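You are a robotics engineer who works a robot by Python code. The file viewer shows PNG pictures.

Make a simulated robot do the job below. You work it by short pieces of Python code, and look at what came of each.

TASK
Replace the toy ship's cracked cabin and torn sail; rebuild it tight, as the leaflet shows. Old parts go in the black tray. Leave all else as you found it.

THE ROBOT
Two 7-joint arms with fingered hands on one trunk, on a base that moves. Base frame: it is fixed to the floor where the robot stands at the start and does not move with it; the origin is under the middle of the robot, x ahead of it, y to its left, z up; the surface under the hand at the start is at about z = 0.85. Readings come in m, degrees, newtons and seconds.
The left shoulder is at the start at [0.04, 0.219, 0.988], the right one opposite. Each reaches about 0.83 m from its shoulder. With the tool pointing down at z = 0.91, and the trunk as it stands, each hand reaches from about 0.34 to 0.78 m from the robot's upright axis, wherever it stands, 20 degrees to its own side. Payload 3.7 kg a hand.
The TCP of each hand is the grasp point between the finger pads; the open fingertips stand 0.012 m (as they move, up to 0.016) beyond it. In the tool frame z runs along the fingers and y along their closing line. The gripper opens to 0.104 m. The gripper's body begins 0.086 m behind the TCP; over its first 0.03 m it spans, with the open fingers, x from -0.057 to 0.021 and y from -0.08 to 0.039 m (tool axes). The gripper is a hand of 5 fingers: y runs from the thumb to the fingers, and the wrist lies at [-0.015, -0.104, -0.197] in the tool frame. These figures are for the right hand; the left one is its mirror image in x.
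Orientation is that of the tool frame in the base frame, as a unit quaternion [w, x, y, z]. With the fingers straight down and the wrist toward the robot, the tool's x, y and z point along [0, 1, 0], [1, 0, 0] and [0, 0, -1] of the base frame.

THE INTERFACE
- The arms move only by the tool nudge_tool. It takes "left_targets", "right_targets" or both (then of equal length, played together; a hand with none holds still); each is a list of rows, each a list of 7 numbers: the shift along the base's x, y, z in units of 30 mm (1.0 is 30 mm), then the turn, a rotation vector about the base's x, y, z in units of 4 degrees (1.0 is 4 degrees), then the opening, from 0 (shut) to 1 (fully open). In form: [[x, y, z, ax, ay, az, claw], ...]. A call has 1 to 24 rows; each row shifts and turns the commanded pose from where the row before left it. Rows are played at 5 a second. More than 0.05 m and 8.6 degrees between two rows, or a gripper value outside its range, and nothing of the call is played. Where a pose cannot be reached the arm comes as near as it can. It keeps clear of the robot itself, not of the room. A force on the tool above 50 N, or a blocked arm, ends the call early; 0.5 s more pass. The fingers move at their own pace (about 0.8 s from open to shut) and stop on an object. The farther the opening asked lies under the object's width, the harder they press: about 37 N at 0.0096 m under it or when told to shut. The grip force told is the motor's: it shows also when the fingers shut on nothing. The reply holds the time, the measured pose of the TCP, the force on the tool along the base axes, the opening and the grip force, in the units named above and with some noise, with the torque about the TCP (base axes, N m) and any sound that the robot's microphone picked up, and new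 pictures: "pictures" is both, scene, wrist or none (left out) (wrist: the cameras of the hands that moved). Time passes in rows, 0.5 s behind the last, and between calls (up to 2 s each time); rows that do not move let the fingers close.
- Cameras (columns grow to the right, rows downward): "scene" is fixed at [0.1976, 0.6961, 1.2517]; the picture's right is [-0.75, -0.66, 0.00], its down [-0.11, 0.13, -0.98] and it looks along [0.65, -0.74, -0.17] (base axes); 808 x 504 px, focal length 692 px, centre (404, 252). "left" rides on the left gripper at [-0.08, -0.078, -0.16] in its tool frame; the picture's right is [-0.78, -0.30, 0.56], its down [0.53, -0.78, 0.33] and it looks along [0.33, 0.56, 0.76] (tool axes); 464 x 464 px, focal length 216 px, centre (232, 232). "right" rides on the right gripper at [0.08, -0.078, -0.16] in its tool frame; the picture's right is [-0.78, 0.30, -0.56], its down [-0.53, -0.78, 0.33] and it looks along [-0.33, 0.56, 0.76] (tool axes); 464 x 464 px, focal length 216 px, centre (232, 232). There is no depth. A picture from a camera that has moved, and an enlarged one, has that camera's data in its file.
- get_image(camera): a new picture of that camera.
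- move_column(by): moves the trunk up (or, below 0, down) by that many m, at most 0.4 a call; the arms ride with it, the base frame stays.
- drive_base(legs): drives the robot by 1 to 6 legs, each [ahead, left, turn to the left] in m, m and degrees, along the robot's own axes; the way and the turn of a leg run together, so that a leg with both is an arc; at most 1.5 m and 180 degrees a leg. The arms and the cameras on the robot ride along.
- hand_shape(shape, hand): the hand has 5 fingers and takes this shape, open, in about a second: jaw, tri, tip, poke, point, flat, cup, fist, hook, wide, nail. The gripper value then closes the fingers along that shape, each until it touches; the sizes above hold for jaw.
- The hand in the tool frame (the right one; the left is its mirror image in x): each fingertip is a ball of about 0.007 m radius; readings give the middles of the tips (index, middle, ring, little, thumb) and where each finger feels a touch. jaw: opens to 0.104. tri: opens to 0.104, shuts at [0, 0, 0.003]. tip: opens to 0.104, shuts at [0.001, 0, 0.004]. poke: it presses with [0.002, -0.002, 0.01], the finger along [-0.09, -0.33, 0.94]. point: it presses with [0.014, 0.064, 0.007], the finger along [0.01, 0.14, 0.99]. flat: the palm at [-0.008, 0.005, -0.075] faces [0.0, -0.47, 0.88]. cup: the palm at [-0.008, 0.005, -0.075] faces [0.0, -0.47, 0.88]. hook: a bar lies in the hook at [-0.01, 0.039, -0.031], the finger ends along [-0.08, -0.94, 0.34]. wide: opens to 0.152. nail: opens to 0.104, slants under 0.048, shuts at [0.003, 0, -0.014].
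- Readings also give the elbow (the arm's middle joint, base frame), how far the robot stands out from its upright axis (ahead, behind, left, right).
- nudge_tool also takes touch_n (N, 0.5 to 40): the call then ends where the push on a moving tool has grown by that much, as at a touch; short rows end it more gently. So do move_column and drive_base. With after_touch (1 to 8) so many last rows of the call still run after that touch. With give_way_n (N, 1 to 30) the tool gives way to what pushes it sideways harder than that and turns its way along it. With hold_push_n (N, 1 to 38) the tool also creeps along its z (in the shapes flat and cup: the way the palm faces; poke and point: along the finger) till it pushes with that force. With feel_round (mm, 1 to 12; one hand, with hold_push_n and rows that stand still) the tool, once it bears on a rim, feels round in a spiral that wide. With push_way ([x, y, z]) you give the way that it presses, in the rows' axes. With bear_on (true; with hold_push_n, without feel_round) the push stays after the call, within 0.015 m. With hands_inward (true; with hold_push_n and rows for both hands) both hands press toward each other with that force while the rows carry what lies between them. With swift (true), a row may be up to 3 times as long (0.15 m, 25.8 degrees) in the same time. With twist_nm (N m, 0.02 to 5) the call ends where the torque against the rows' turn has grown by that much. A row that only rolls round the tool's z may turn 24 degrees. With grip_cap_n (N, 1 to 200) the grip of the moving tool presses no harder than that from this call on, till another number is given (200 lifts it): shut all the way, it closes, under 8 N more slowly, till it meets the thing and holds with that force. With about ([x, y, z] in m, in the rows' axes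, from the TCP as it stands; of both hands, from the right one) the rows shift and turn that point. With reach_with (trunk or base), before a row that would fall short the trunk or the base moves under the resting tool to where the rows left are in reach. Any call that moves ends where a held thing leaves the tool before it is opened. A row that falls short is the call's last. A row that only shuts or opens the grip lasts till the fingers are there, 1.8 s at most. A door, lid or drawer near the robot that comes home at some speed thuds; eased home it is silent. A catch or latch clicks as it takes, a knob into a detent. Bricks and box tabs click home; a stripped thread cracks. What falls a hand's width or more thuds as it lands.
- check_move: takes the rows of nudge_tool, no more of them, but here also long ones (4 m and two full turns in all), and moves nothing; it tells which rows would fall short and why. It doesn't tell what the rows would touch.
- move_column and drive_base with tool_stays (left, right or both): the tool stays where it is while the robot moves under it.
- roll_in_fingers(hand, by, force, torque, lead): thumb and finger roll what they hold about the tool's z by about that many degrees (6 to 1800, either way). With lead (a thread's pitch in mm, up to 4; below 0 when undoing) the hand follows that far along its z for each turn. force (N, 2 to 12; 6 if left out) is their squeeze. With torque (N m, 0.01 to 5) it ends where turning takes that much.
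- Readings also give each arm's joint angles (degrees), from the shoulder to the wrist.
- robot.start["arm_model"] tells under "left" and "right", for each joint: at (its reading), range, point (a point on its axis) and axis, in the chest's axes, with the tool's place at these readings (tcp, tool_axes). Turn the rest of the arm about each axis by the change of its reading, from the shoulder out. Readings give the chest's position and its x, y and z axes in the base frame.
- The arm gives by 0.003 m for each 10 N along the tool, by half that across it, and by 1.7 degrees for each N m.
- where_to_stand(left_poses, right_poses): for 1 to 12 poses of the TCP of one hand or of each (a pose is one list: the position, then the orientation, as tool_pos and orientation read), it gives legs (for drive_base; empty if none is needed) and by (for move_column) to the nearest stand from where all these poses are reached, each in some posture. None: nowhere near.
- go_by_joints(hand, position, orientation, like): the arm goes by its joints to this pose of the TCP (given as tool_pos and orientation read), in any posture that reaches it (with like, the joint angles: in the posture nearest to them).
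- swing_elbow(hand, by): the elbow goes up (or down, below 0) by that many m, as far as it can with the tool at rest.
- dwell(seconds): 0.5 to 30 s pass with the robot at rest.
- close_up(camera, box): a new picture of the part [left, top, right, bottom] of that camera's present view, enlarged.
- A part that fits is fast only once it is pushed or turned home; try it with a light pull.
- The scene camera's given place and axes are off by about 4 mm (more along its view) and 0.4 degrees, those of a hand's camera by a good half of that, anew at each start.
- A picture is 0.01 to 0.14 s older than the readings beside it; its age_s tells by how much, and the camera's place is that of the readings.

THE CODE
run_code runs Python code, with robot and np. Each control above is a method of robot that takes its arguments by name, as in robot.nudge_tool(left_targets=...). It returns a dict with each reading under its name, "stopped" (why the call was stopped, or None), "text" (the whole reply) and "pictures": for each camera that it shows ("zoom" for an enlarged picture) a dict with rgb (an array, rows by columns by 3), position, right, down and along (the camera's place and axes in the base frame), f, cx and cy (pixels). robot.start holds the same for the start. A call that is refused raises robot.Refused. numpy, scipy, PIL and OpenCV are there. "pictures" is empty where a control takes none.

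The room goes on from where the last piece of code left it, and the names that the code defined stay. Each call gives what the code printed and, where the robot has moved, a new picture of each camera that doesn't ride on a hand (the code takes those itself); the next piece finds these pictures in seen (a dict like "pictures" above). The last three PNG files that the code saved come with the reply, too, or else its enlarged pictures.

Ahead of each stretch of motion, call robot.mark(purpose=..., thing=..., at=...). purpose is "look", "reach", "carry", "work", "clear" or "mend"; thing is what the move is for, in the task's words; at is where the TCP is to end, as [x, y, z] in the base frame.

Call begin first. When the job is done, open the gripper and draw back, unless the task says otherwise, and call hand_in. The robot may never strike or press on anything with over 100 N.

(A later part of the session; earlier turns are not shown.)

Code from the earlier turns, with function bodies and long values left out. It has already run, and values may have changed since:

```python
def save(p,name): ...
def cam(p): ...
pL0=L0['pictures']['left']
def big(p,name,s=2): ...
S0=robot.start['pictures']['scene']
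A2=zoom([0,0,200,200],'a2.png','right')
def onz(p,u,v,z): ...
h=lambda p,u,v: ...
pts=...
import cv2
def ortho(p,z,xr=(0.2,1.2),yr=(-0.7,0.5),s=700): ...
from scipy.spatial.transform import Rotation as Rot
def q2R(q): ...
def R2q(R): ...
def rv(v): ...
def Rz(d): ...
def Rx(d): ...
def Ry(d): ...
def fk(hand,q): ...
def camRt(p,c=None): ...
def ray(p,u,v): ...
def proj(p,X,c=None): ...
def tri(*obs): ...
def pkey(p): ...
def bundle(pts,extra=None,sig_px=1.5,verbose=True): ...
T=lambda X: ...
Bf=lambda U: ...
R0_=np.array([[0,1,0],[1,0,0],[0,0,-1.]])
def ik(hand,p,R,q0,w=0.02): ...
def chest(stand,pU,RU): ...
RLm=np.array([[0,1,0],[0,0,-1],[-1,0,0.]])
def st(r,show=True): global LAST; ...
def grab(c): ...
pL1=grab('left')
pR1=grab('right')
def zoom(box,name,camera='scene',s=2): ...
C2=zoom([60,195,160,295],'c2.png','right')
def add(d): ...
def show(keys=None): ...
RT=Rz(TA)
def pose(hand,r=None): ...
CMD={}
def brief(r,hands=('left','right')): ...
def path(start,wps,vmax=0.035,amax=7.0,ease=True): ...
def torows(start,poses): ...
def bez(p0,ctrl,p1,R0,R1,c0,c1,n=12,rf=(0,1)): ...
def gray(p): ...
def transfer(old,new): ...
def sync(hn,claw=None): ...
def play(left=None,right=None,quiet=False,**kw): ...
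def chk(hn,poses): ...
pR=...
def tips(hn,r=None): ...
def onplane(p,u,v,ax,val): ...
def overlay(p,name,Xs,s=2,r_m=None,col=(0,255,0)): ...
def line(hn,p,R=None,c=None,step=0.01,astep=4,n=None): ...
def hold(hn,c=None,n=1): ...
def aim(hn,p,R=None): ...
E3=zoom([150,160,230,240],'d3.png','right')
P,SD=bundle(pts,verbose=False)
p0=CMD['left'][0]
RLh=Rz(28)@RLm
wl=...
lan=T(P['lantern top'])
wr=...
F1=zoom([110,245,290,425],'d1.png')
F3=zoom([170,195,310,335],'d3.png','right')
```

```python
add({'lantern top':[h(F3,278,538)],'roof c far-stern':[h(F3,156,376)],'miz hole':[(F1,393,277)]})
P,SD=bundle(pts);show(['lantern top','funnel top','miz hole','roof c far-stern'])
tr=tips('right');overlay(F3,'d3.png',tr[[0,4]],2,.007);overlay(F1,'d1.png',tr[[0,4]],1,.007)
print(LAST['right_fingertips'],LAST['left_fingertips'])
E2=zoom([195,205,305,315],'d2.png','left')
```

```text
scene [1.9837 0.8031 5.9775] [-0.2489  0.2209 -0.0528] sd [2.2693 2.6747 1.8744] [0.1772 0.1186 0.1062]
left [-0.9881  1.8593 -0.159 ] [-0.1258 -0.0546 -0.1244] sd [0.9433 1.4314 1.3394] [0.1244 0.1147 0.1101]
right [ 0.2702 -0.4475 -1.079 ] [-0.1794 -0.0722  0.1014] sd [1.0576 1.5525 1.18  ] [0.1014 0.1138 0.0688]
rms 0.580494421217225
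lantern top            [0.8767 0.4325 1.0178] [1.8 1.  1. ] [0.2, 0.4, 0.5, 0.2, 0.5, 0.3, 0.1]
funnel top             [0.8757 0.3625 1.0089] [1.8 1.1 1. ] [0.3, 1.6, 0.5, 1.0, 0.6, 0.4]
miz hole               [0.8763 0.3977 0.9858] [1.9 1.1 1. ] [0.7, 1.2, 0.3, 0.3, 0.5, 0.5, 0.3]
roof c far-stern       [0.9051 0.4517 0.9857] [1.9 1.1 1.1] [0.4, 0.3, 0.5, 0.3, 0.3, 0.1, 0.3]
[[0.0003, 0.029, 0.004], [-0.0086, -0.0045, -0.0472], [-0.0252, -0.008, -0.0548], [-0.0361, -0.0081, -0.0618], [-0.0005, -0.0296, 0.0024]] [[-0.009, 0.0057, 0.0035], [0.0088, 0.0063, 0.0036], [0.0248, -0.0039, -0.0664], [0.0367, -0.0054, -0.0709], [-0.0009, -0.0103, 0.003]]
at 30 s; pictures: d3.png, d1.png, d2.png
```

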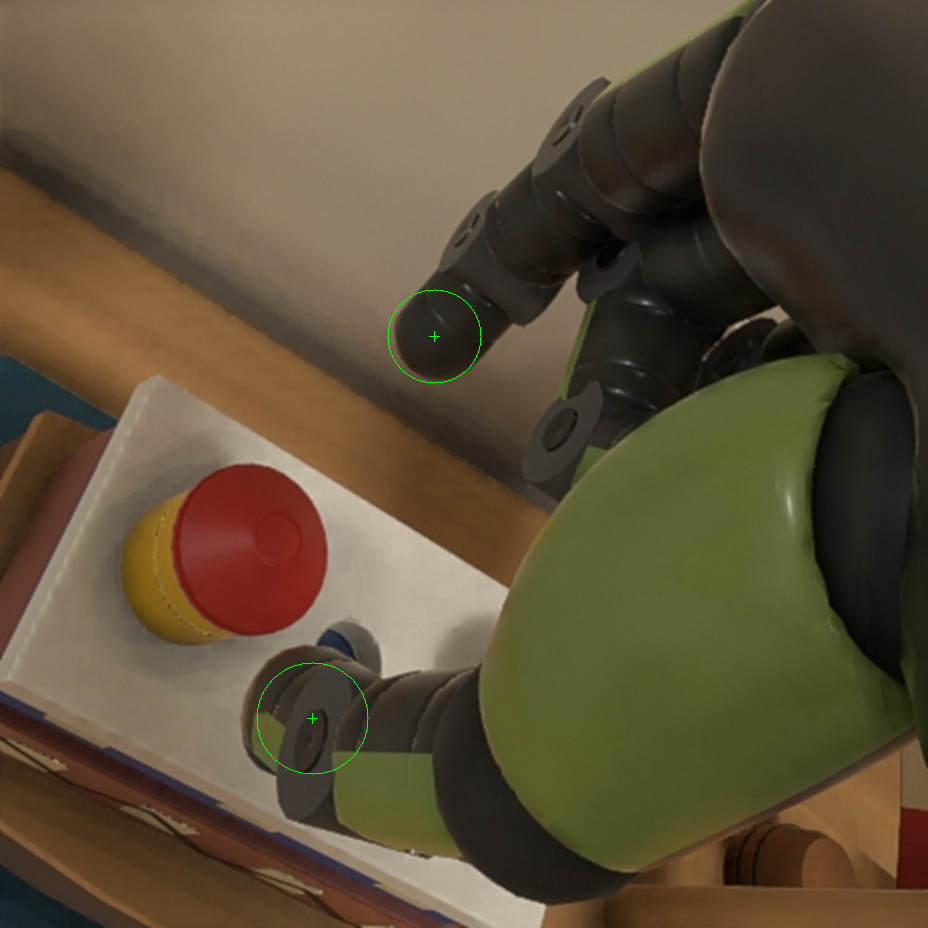

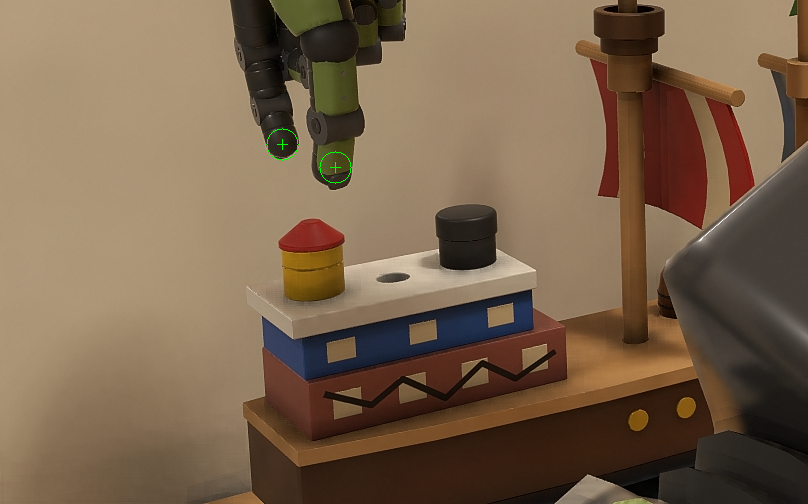

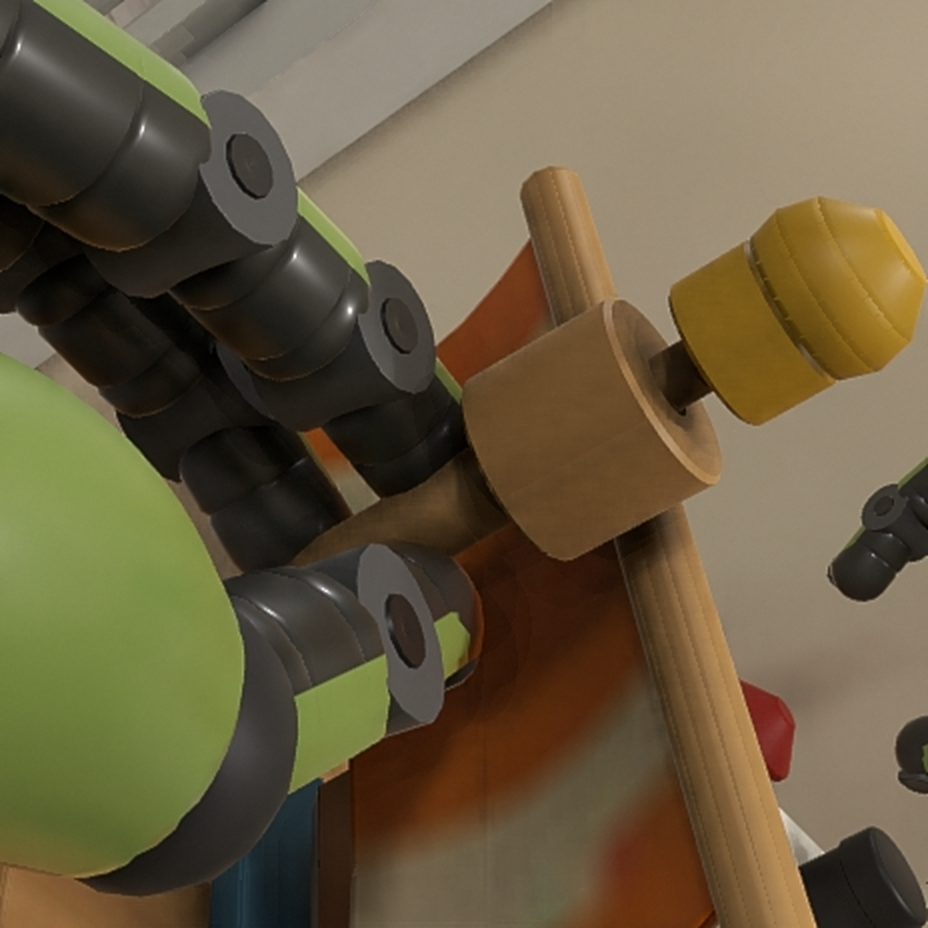

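```python
lan=T(P['lantern top']);fun=T(P['funnel top'])
sync('right');sync('left')
w=line('right',[lan[0],lan[1],1.003],R0_,.36,step=.012)
r=play(hold('left'),w,grip_cap_n=8)
print(r['left_fingertips'])
G3=zoom([170,195,310,335],'d3.png','right');G1=zoom([125,280,255,380],'d1.png')
```

```text
t=31.6 stopped=None
 left p=[0.7098 0.6636 1.0607] F=[-0.4 -1.2 -0.7] M=[-0.04 -0.05 -0.01] gap=0.0023 grip=8.2 q=[ 22  58 -23  98 136 -19  16] dcmd=[-0.   0.2 -0.3] mm, [0.  0.3 0.1] deg
 right p=[0.8774 0.4334 1.0029] F=[ 0.1  0.3 -0.5] M=[ 0.    0.04 -0.02] gap=0.0389 grip=0.0 q=[  94    2  -96   51 -117   72 -113] dcmd=[ 0.6  1.  -0.1] mm, [-0.2  0.1 -0.4] deg
  > left_touch: [[-0.0089, 0.0018, 0.0043], [0.0092, 0.0029, 0.0031], -, -, [-0.0017, -0.0062, 0.0025]]
  > left joints allow a turn about the tool's z of: [110.0, -150.0]
  > right joints allow a turn about the tool's z of: [30.0, -40.0]
[[-0.009, 0.0057, 0.0035], [0.0088, 0.0063, 0.0036], [0.0248, -0.0039, -0.0664], [0.0367, -0.0054, -0.0709], [-0.0009, -0.0103, 0.003]]
at 32 s; pictures: scene, d3.png, d1.png
```

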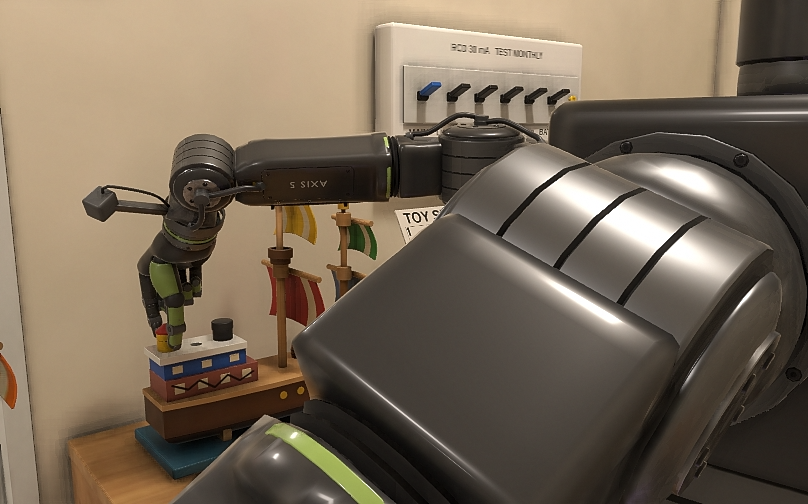

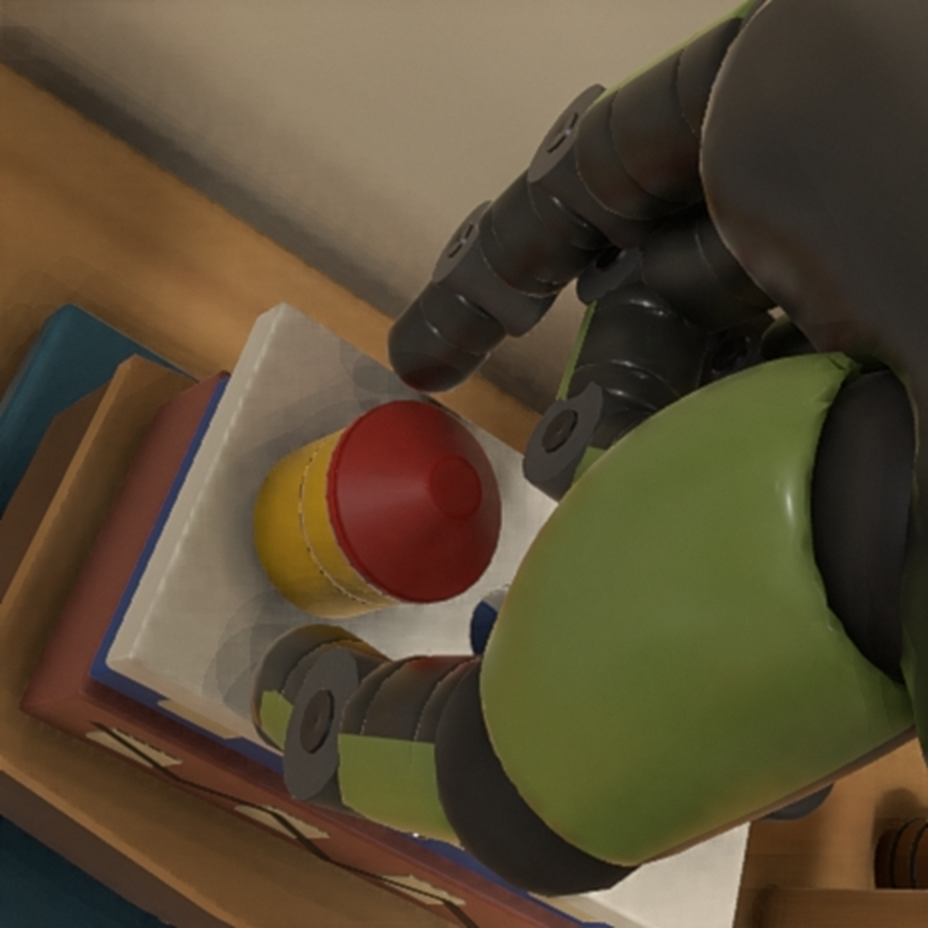

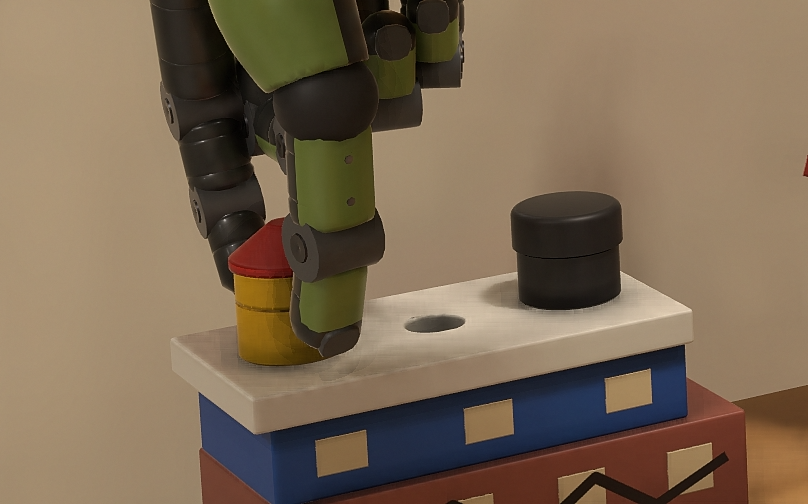

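```python
robot.mark(purpose='work',thing='lantern: unscrew it',at=[float(x) for x in Bf([lan[0],lan[1],1.012])])
r=st(robot.roll_in_fingers(hand='right',by=-360,force=8,lead=-2),False);brief(r)
G3b=zoom([170,195,310,335],'d3.png','right');G1b=zoom([125,280,255,380],'d1.png')
```

```text
t=95.7 stopped=None
 left p=[0.7102 0.6637 1.0605] F=[ 0.2 -0.1  0.2] M=[-0.01 -0.02  0.01] gap=0.0024 grip=8.4 q=[ 22  58 -23  98 136 -19  16] dcmd=[ 0.4  0.3 -0.5] mm, [0.  0.3 0.1] deg
 right p=[0.8757 0.4335 1.0052] F=[ 0.5 -0.  -0.2] M=[ 0.01 -0.01 -0.01] gap=0.0298 grip=0.1 q=[  95    7  -96   55 -110   62 -133] dcmd=[-1.   1.   2.2] mm, [-1.3  0.  19.5] deg
  > left_mean force: [-0.06, 0.13, -0.24]
  > left_touch: [[-0.0091, 0.0024, 0.0048], [0.009, 0.0034, 0.0024], -, -, [-0.0013, -0.0058, 0.0023]]
  > right_mean force: [-0.04, 0.15, -0.19]
  > fingers rolled: -200.0
  > strokes: 7
at 96 s; pictures: scene, d3.png, d1.png
```

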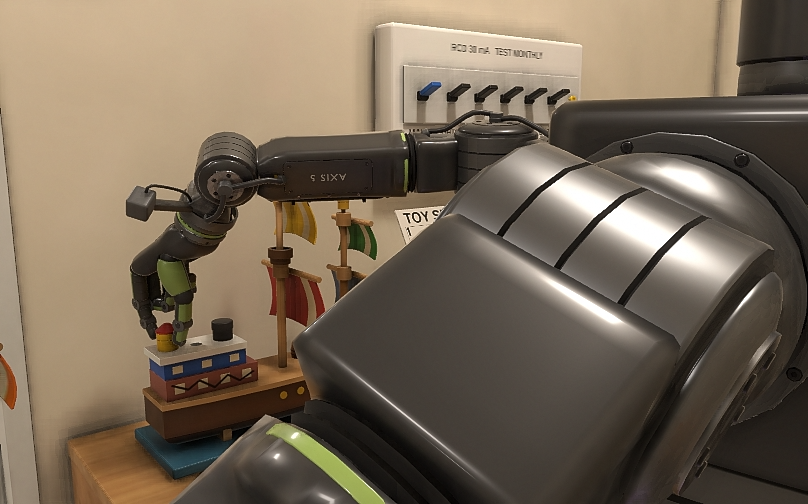

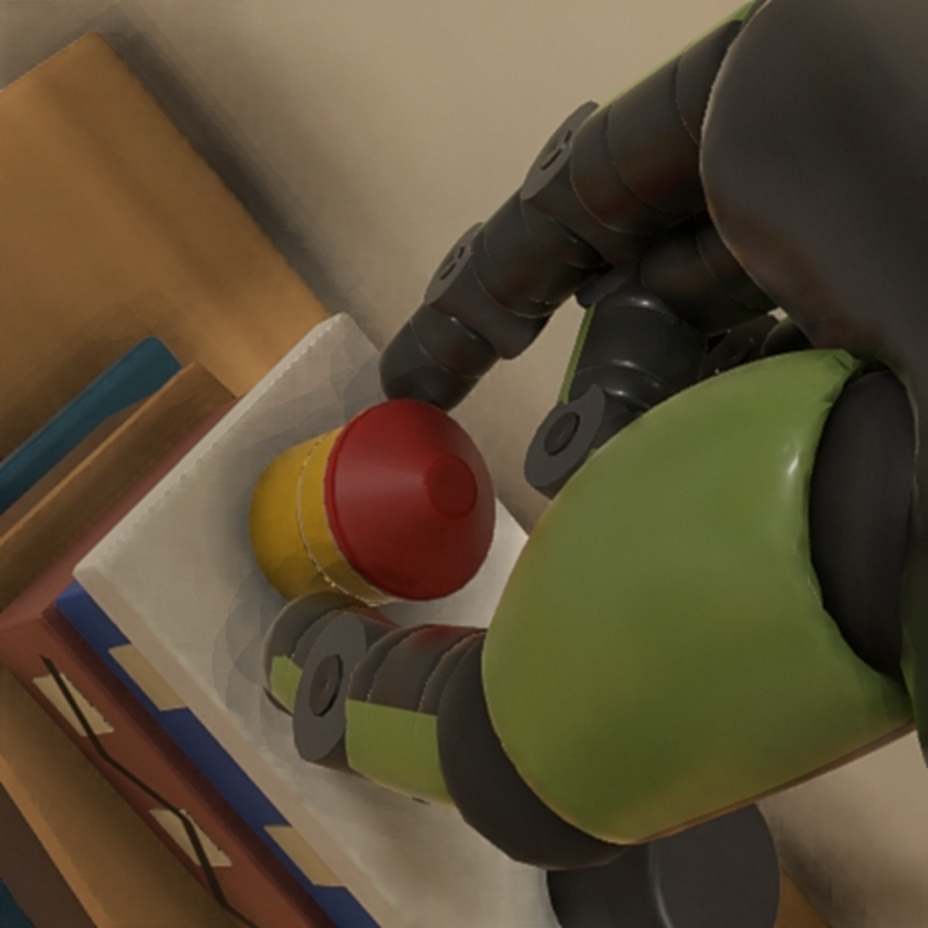

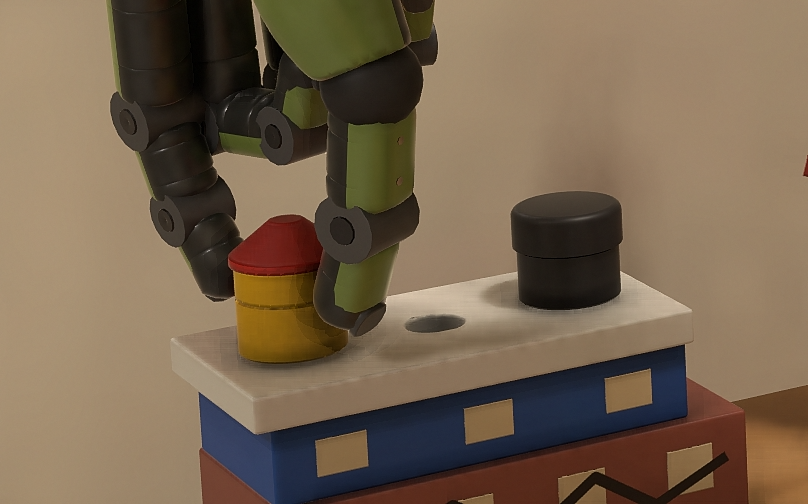

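```python
import time
t0=time.time()
r=st(robot.roll_in_fingers(hand='right',by=-1080,force=6,lead=-2),False);brief(r);print(time.time()-t0)
G3b=zoom([170,195,310,335],'d3.png','right');G1b=zoom([125,280,255,380],'d1.png')
```

```text
t=160.5 stopped=None
 left p=[0.7102 0.6637 1.0605] F=[ 0.6 -0.1 -0.2] M=[-0.01  0.02 -0.02] gap=0.0002 grip=8.3 q=[ 22  58 -23  98 136 -19  16] dcmd=[ 0.4  0.3 -0.5] mm, [0.  0.3 0.1] deg
 right p=[0.8743 0.4337 1.0069] F=[-0.8  1.   0.9] M=[-0.02 -0.    0.01] gap=0.0313 grip=0.1 q=[  96    7  -98   56 -108   61 -132] dcmd=[-2.5  1.2  3.9] mm, [-1.8 -0.3 19.2] deg
  > left_mean force: [0.02, 0.0, -0.24]
  > left_touch: [[-0.0093, 0.0012, 0.0036], [0.008, 0.0033, 0.0039], -, -, [0.0004, -0.0063, 0.0024]]
  > right_mean force: [0.16, 0.16, -0.17]
  > fingers rolled: -210.0
  > strokes: 7
201.70958423614502
at 161 s; pictures: scene, d3.png, d1.png
```

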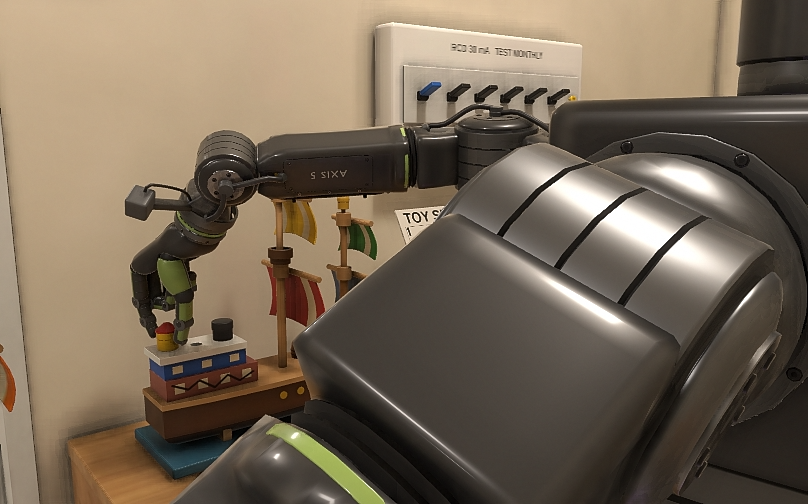

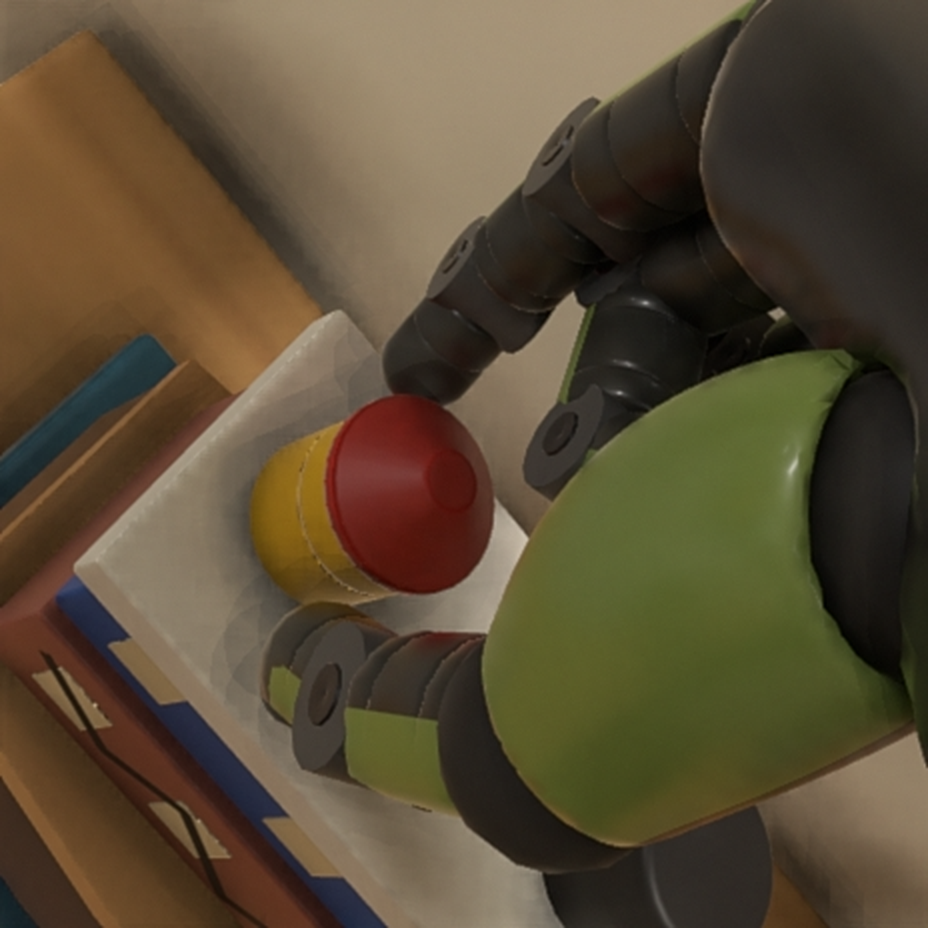

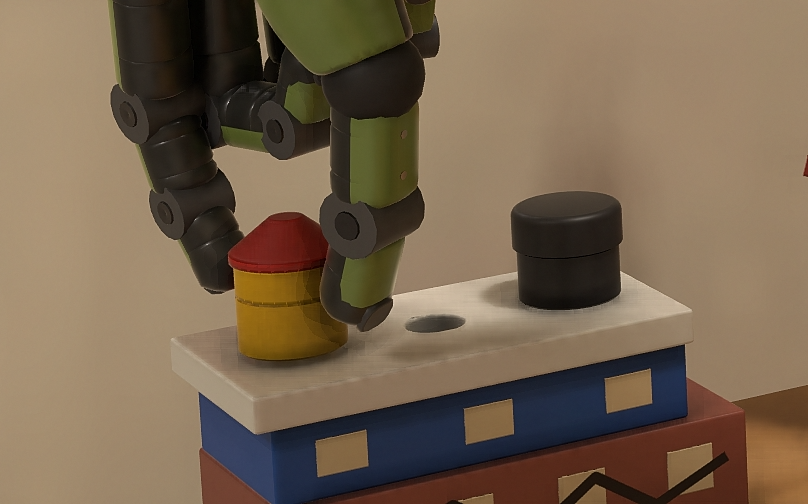

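```python
print(LAST['left_fingertips'],LAST['right_fingertips'])
E2b=zoom([195,205,305,315],'d2.png','left')
sync('right',0.30)
for y in(38,-22,-30):
    chk('right',line('right',[lan[0],lan[1],1.006],Rz(y)@R0_,astep=8))
def shift(a,b,box,s=4):
    x0,y0,x1,y1=box;g0=gray(a).astype(np.float32);g1=gray(b).astype(np.float32)
    t=g0[y0:y1,x0:x1];m=cv2.matchTemplate(g1,t,cv2.TM_CCOEFF_NORMED);_,mx,_,l=cv2.minMaxLoc(m)
    def sub(v):return 0.5*(v[0]-v[2])/(v[0]-2*v[1]+v[2])
    return np.array([l[0]-x0+sub(m[l[1],l[0]-1:l[0]+2]),l[1]-y0+sub(m[l[1]-1:l[1]+2,l[0]])]),mx
print(shift(G1,G1b,[232,245,280,300]),shift(G1,G1b,[500,185,630,320]),G1b['f'])
print(onplane(G1b,287,217,0,.8767))
```

```text
[[-0.0093, 0.006, 0.0052], [0.0092, 0.0073, 0.0041], [0.0248, -0.0039, -0.0664], [0.0367, -0.0054, -0.0709], [0.0, -0.0106, 0.0037]] [[0.0013, 0.0228, 0.0037], [-0.0091, -0.0039, -0.0463], [-0.0255, -0.0071, -0.0558], [-0.0372, -0.0076, -0.0621], [-0.0006, -0.0228, 0.0033]]
right 3 rows: every row is in reach
right 6 rows: every row is in reach
right 7 rows: every row is in reach
(array([-0.0364, -5.0127], dtype=float32), 0.9200476408004761) (array([0.0458, 0.0767], dtype=float32), 0.9905511140823364) 3489.5
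[0.8767 0.4322 1.0186]
at 161 s; pictures: scene, d2.png
```

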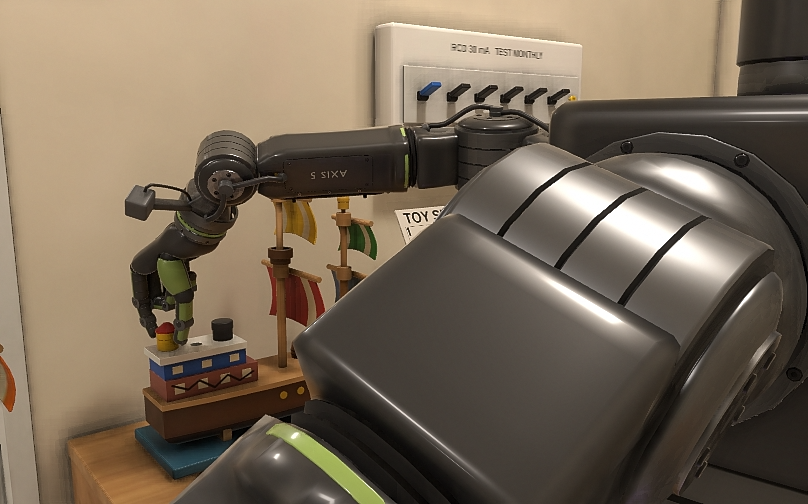

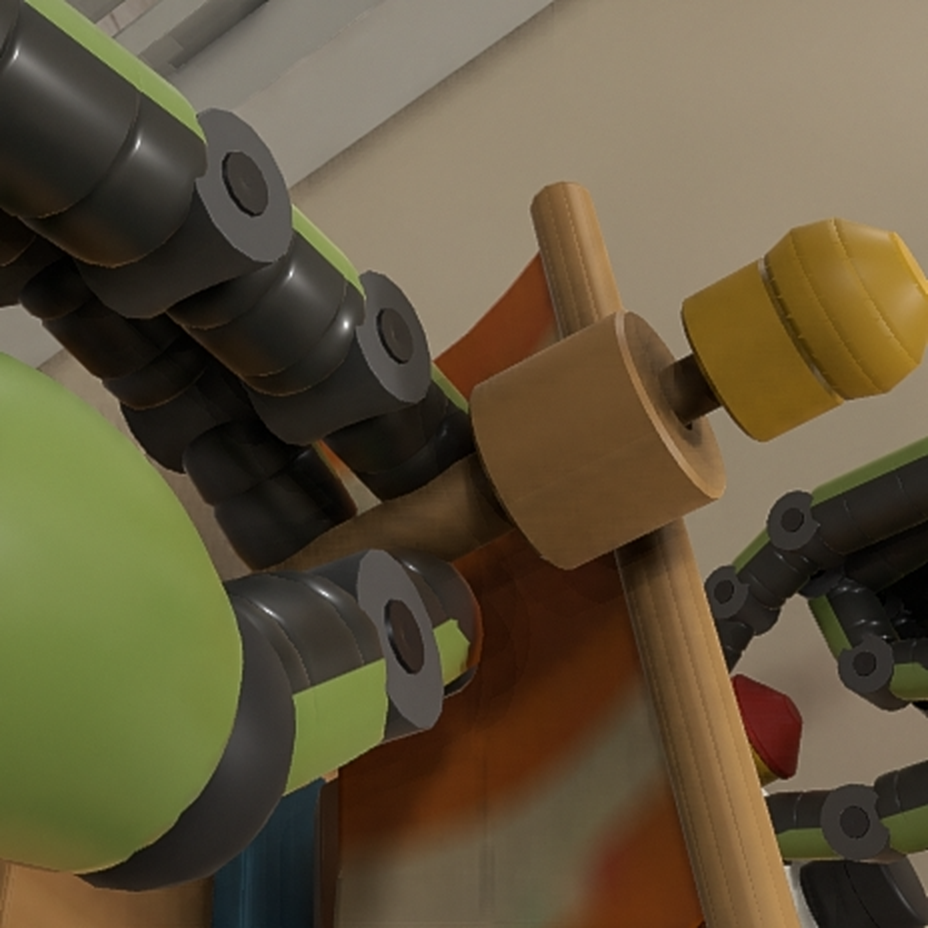

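```python
def meanF(r,hn): 
    k=hn+'_mean force'
    return RT.T@np.array(r[k] if k in r else r[hn+'_wrist_force'])
def yawrows(p,y0,y1,c,step=23):
    n=int(np.ceil(abs(y1-y0)/step-1e-9));return [(np.array(p),Rz(y0+(y1-y0)*k/n)@R0_,c) for k in range(1,n+1)]
def stroke_undo(xy,z,y0,y1,op,first=False,pull=.0012,cap=10):
    p=np.array([xy[0],xy[1],z]);w=[]
    if first: w+=line('right',p,Rz(y0)@R0_,op,astep=8)
    else:
        w+=[(CMD['right'][0],CMD['right'][1],op),(p,CMD['right'][1],op)]+yawrows(p,y1,y0,op)
    w+=[(p,Rz(y0)@R0_,op),(p,Rz(y0)@R0_,0.)]+yawrows(p,y0,y1,0.)
    w+=[(p+[0,0,pull],Rz(y1)@R0_,0.)]*3
    return play(None,w,quiet=True,grip_cap_n=cap)
def snap(box,camera='scene'):
    p=robot.close_up(camera=camera,box=[float(b) for b in box])['pictures']['zoom'];p['cam']=camera;return p
sync('right',0.30)
zc=1.005
for i in range(3):
    r=stroke_undo(lan,zc,-24,38,.335,first=(i==0));brief(r,['right'])
    g=snap([125,280,255,380]);print('rise px',shift(G1,g,[232,245,280,300]))
    if r['stopped'] or meanF(r,'right')[2]>-0.7: break
big(g,'d1.png',1);G3b=zoom([170,195,310,335],'d3.png','right')
```

```text
t=164.5 stopped=None
 right p=[0.8768 0.4326 1.0068] F=[-1.   0.9  0.3] M=[-0.04 -0.03 -0.01] gap=0.0174 grip=10.1 q=[  91   11  -88   53 -102   57 -160] dcmd=[0.1 0.2 0.6] mm, [ 0.1  0.1 -0. ] deg
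  > left_mean force: [0.19, 0.23, -0.47]
  > left_touch: [[-0.0094, 0.0024, 0.0045], [0.0088, 0.0031, 0.004], -, -, [0.0004, -0.0059, 0.0026]]
  > right_mean force: [-0.4, 1.21, -0.2]
  > right_touch: [[-0.0002, 0.0109, 0.0036], -, -, -, [-0.0003, -0.0143, 0.0019]]
  > right joints allow a turn about the tool's z of: [70.0, 0.0]
rise px (array([-0.0093, -5.9376], dtype=float32), 0.8201546669006348)
at 165 s; pictures: scene, d1.png, d3.png
```

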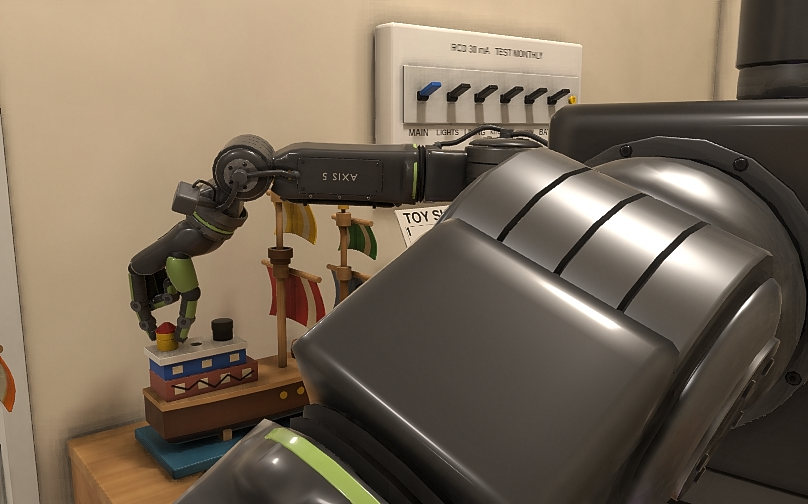

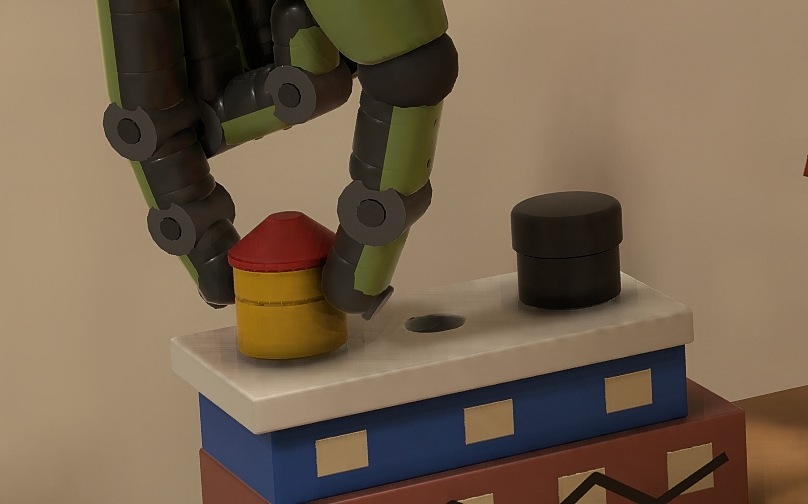

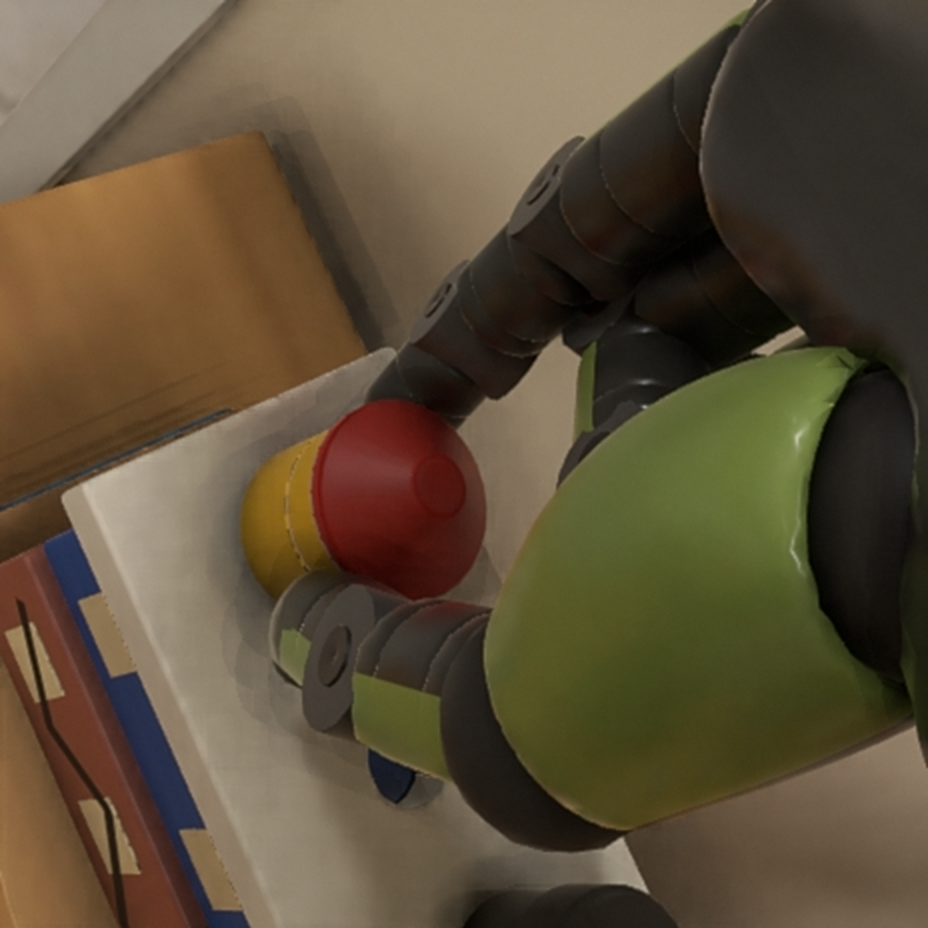

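```python
def strokes(xy,z,y0,y1,op,n=2,pull=0.,cap=10,**kw):
    """from a closed (or open) grip anywhere near: open, swing back to y0, grip, turn to y1"""
    p=np.array([xy[0],xy[1],z]);w=[]
    ycur=np.degrees(Rot.from_matrix(CMD['right'][1]@R0_.T).as_rotvec()[2])
    pc=CMD['right'][0]
    for k in range(n):
        w+=[(pc,Rz(ycur)@R0_,op)]
        if np.linalg.norm(pc-p)>1e-5: w+=[(p,Rz(ycur)@R0_,op)]
        w+=yawrows(p,ycur,y0,op)+[(p,Rz(y0)@R0_,op),(p,Rz(y0)@R0_,0.)]+yawrows(p,y0,y1,0.)
        w+=[(p+[0,0,pull if k==n-1 else 0],Rz(y1)@R0_,0.)]
        ycur=y1;pc=p
    return play(None,w,quiet=True,grip_cap_n=cap,**kw)
BOX=[125,280,255,380];MMPX=0.88/3489.5/np.cos(np.radians(15.5))*1000*0.96
def mastdrift():
    g=snap([195,205,305,315],'left');return shift(E2b,g,[345,105,440,225])[0].round(1)
ref=G1
def rise(box=[232,245,280,300]):
    global g
    g=snap(BOX);s,m=shift(ref,g,box);return -s[1]*MMPX,s[0]*MMPX,m
last=rise()[0];print(MMPX,last)
for i in range(8):
    r=strokes(lan,1.0035+last/1000,-24,38,.335,pull=.0015 if last>3 else 0)
    hh,dx,m=rise();print(i,'t=%.0f'%r['clock'],r['stopped'],'rise %.2f dx %.2f m %.2f'%(hh,dx,m),'gap',r['right_finger_gap'],pose('right')[0],'mast',mastdrift(),[l for l in r['text'].split('\n') if 'sound' in l or 'hear' in l])
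    d=hh-last;last=hh
    if r['stopped'] or d>0.9 or d<0.2 or abs(dx)>.5: break
big(g,'d1.png',1);G3b=zoom([170,195,310,335],'d3.png','right')
```

```text
0.25123502576171186 1.4919339048573022
0 t=173 None rise 1.81 dx 0.82 m 0.83 gap 0.0181 [0.8772 0.4323 1.0071] mast [ 0.1 -4. ] []
at 173 s; pictures: scene, d1.png, d3.png
```

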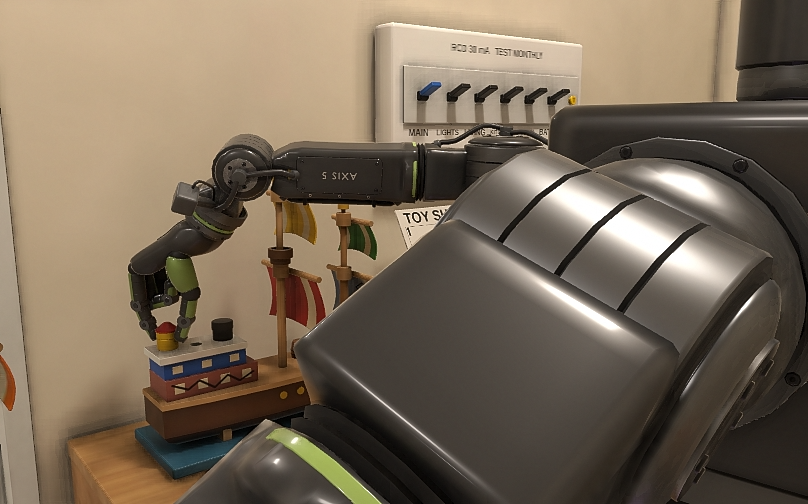

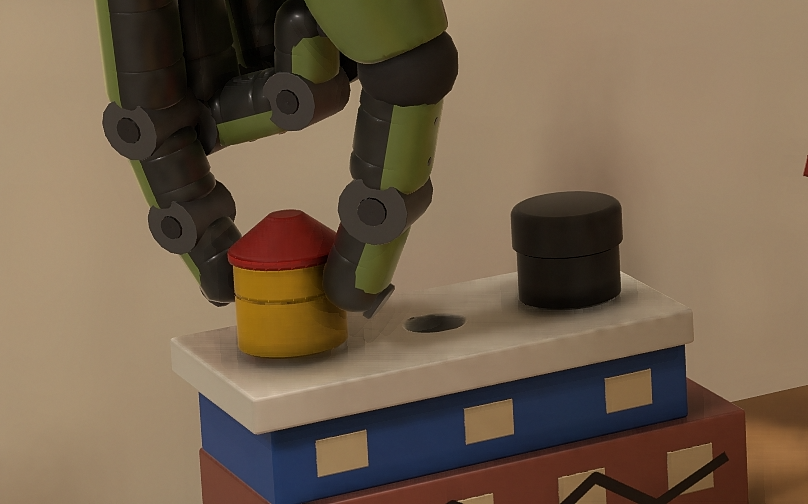

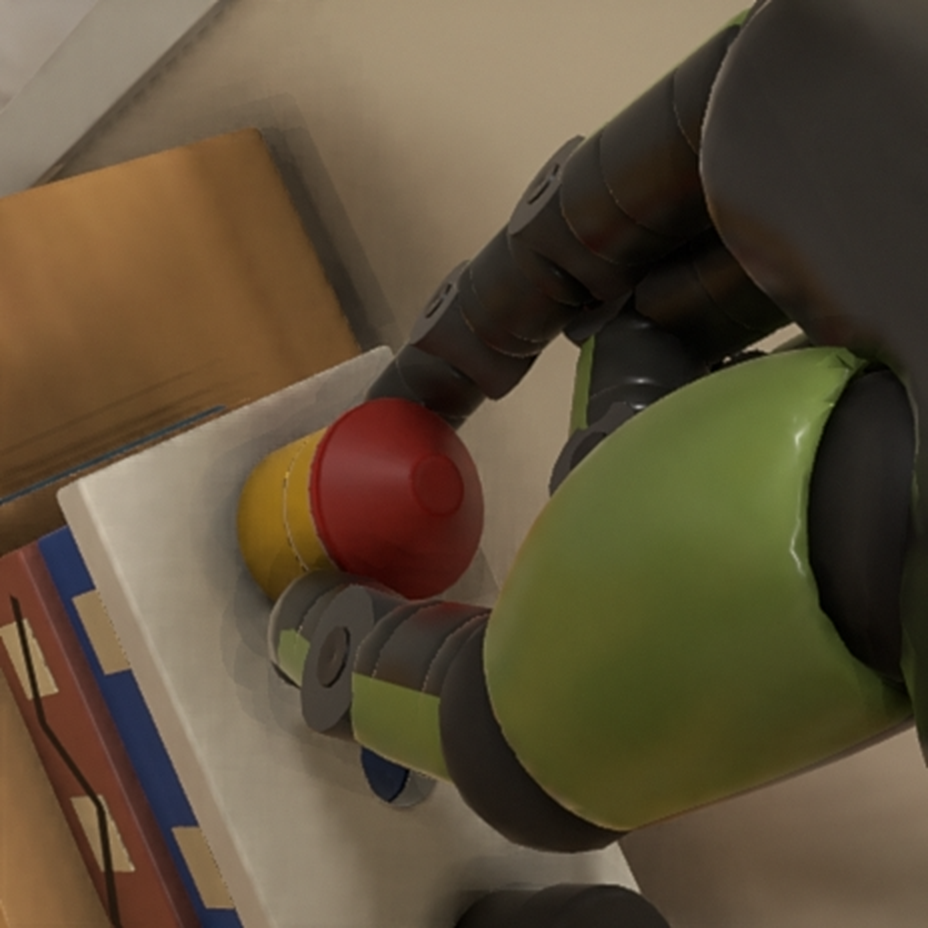

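```python
def edge_ry(p,cols=(258,290),rows=(200,300)):
    a=np.asarray(p['rgb']).astype(float)[rows[0]:rows[1],cols[0]:cols[1]]
    q=(a[...,1]/(a[...,0]+1)).mean(1)      # green/red: low on the red cone
    red=np.where(q<0.36)[0];i=red[-1];j=red[0];lo=np.median(q[red])
    hi=q[i+4:i+9].mean();mid=(lo+hi)/2
    k=i-3
    while q[k+1]<mid:k+=1
    return rows[0]+k+(mid-q[k])/(q[k+1]-q[k])
e0=edge_ry(G1,(250,278));
def rise():
    global g
    g=snap(BOX);return (e0-edge_ry(g,(250,278),(170,300)))*MMPX
print(e0,(e0-edge_ry(G1b,(250,278)))*MMPX);last=rise();print(last)
for i in range(7):
    r=strokes(lan,1.0015+last/1000,-24,38,.335,pull=.0015 if last>3 else 0)
    hh=rise();print(i,'t=%.0f'%r['clock'],r['stopped'],'rise %.2f'%hh,'gap',r['right_finger_gap'],pose('right')[0],'mast',mastdrift(),[l for l in r['text'].split('\n') if 'sound' in l or 'hear' in l])
    d=hh-last;last=hh
    if r['stopped'] or d>0.9 or d<0.2: break
big(g,'d1.png',1);G3b=zoom([170,195,310,335],'d3.png','right')
```

```text
277.76585794642176 1.2844049300427043
1.855237869581087
0 t=181 None rise 2.32 gap 0.0196 [0.8768 0.4323 1.0043] mast [-1.8 -4.3] []
1 t=190 None rise 2.77 gap 0.0183 [0.8761 0.4321 1.0062] mast [-0.4 -4.3] []
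2 t=198 None rise 3.10 gap 0.0193 [0.8768 0.432  1.0057] mast [-0.3 -4.2] []
3 t=206 None rise 3.53 gap 0.0179 [0.8743 0.4344 1.0073] mast [-0.3 -4.2] []
4 t=215 None rise 7.87 gap 0.0182 [0.8762 0.4324 1.0066] mast [-0.3 -4.2] []
at 215 s; pictures: scene, d1.png, d3.png
```

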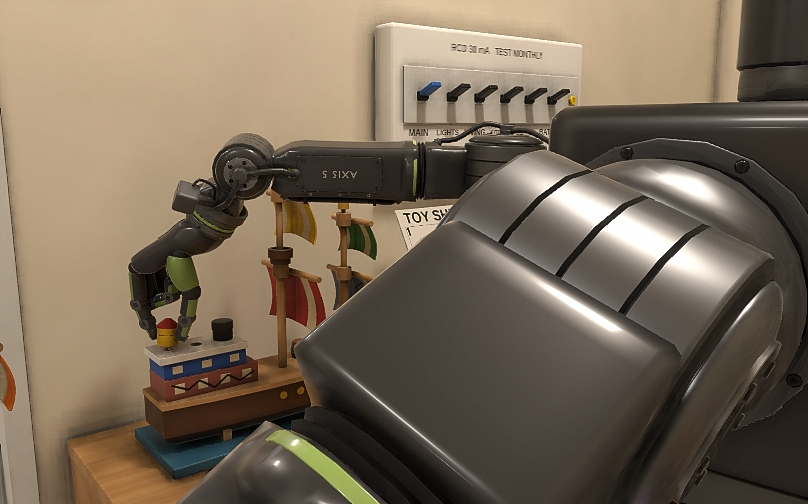

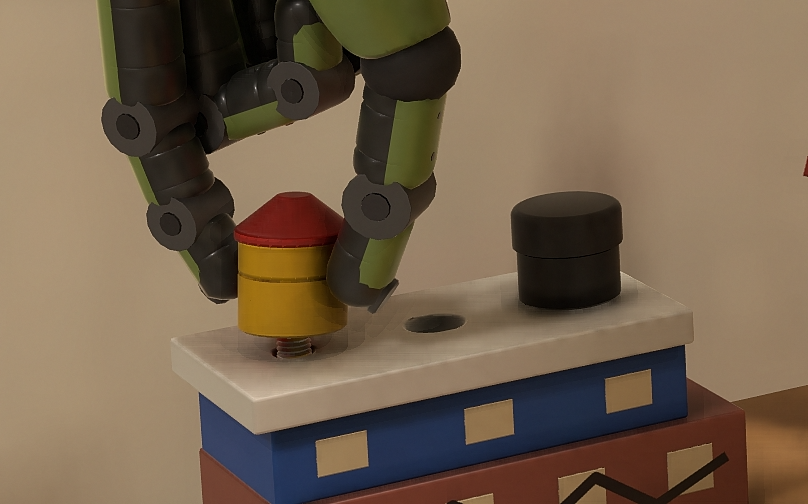

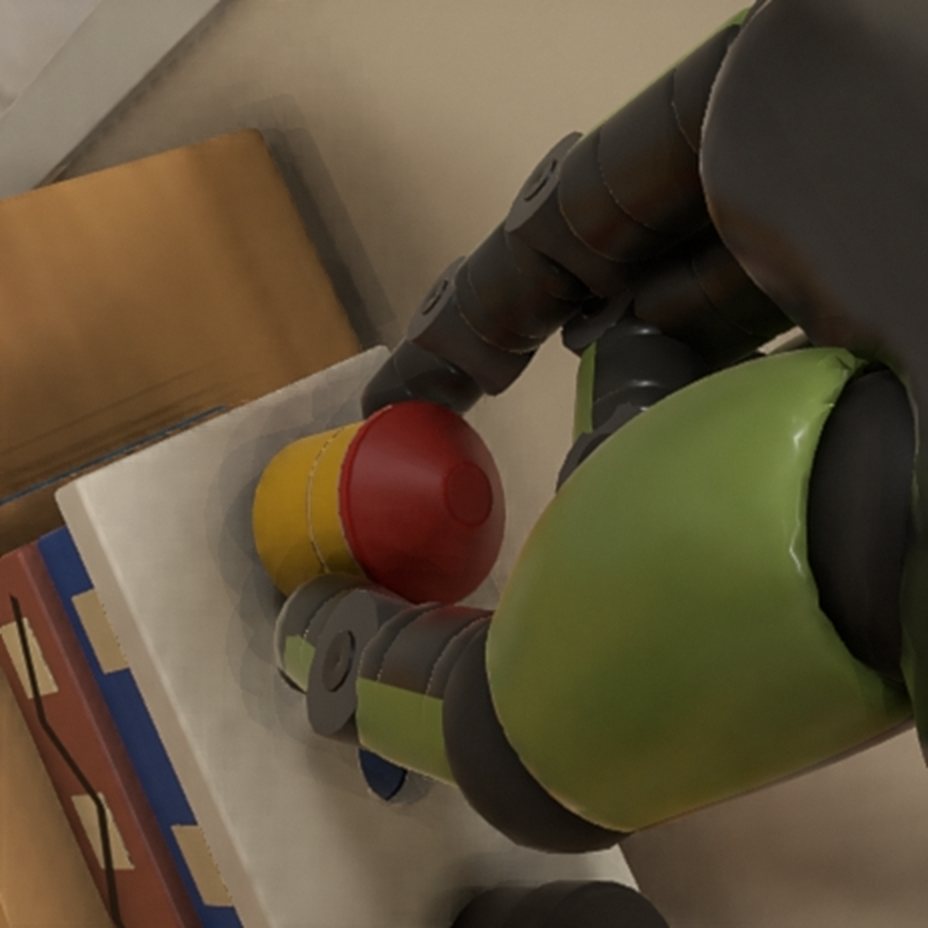

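```python
for n,o in {'far-left':[h(pL0,540,393),h(pR,268,612),(S0,288,462),h(pR1,130,623)],'far-right':[h(pL0,676,327),h(pR,447,695),(S0,421,418),h(pR1,255,717)],'near-right':[h(pL0,734,441),(S0,522,468),h(pR1,129,881)],'near-left':[h(pL0,574,499),h(pR,117,868)],
 'table near-left':[h(pL0,481,567),h(pL1,806,686)],'stand near-left':[h(pL0,479,378),h(pR,219,471),h(C2,36,580)],'stand near-right':[h(pL0,699,258),h(pR1,334,676),h(A2,675,853)]}.items():
    X,e=tri(*o);print(n,T(X),e)
```

```text
far-left [0.7173 0.3601 0.8794] [1.4, 1.1, 2.5, 2.5]
far-right [0.7137 0.1676 0.8793] [3.4, 0.9, 3.0, 0.9]
near-right [0.5411 0.1709 0.8802] [4.4, 2.8, 2.5]
near-left [0.5449 0.3621 0.8673] [0.3, 0.3]
table near-left [0.5048 0.5289 0.8483] [0.7, 0.7]
stand near-left [0.8068 0.4568 0.8715] [2.6, 2.5, 0.2]
stand near-right [0.8055 0.1031 0.8636] [2.8, 3.2, 0.9]
at 215 s; pictures: none, as the robot has not moved
```

```python
PL=np.array([.635,.47]);PF=np.array([.635,.41]);RP=Rz(20)@R0_
robot.mark(purpose='carry',thing='lantern: stand it on the table for now',at=[float(x) for x in Bf([*PL,.867])])
sync('right');p0=CMD['right'][0];R1=CMD['right'][1]
w=line('right',p0+[0,0,.012],step=.006)
s0=w[-1]
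w+=path(s0,bez(s0[0],[s0[0]+[0,0,.035],[.70,.47,1.05],[*PL,.96]],[*PL,.878],R1,RP,0,0,n=24,rf=(.1,.8)),vmax=.035)
if chk('right',w):
    r=play(None,w)
    H3=zoom([170,195,310,335],'d3.png','right');big(grab('left'),'L.png')
    G2=zoom([125,280,255,380],'d1.png')
```

```text
right 14 rows: every row is in reach
t=217.9 stopped=None
 right p=[0.6361 0.4699 0.8796] F=[ 0.2 -0.3 -0.4] M=[ 0.02  0.02 -0.01] gap=0.0185 grip=10.3 q=[  87    7 -107  103 -135   76  -81] dcmd=[ 1.1 -0.1  1.6] mm, [ 0.4 -0.1  0.2] deg
  > left_touch: [[-0.0093, 0.0021, 0.0049], [0.0085, 0.0035, 0.004], -, -, [0.0005, -0.0061, 0.0032]]
  > right_touch: [[0.0001, 0.0105, 0.0035], -, -, -, [-0.0006, -0.0132, 0.0035]]
  > right joints allow a turn about the tool's z of: [110.0, -60.0]
at 218 s; pictures: scene, d3.png, L.png, d1.png
```

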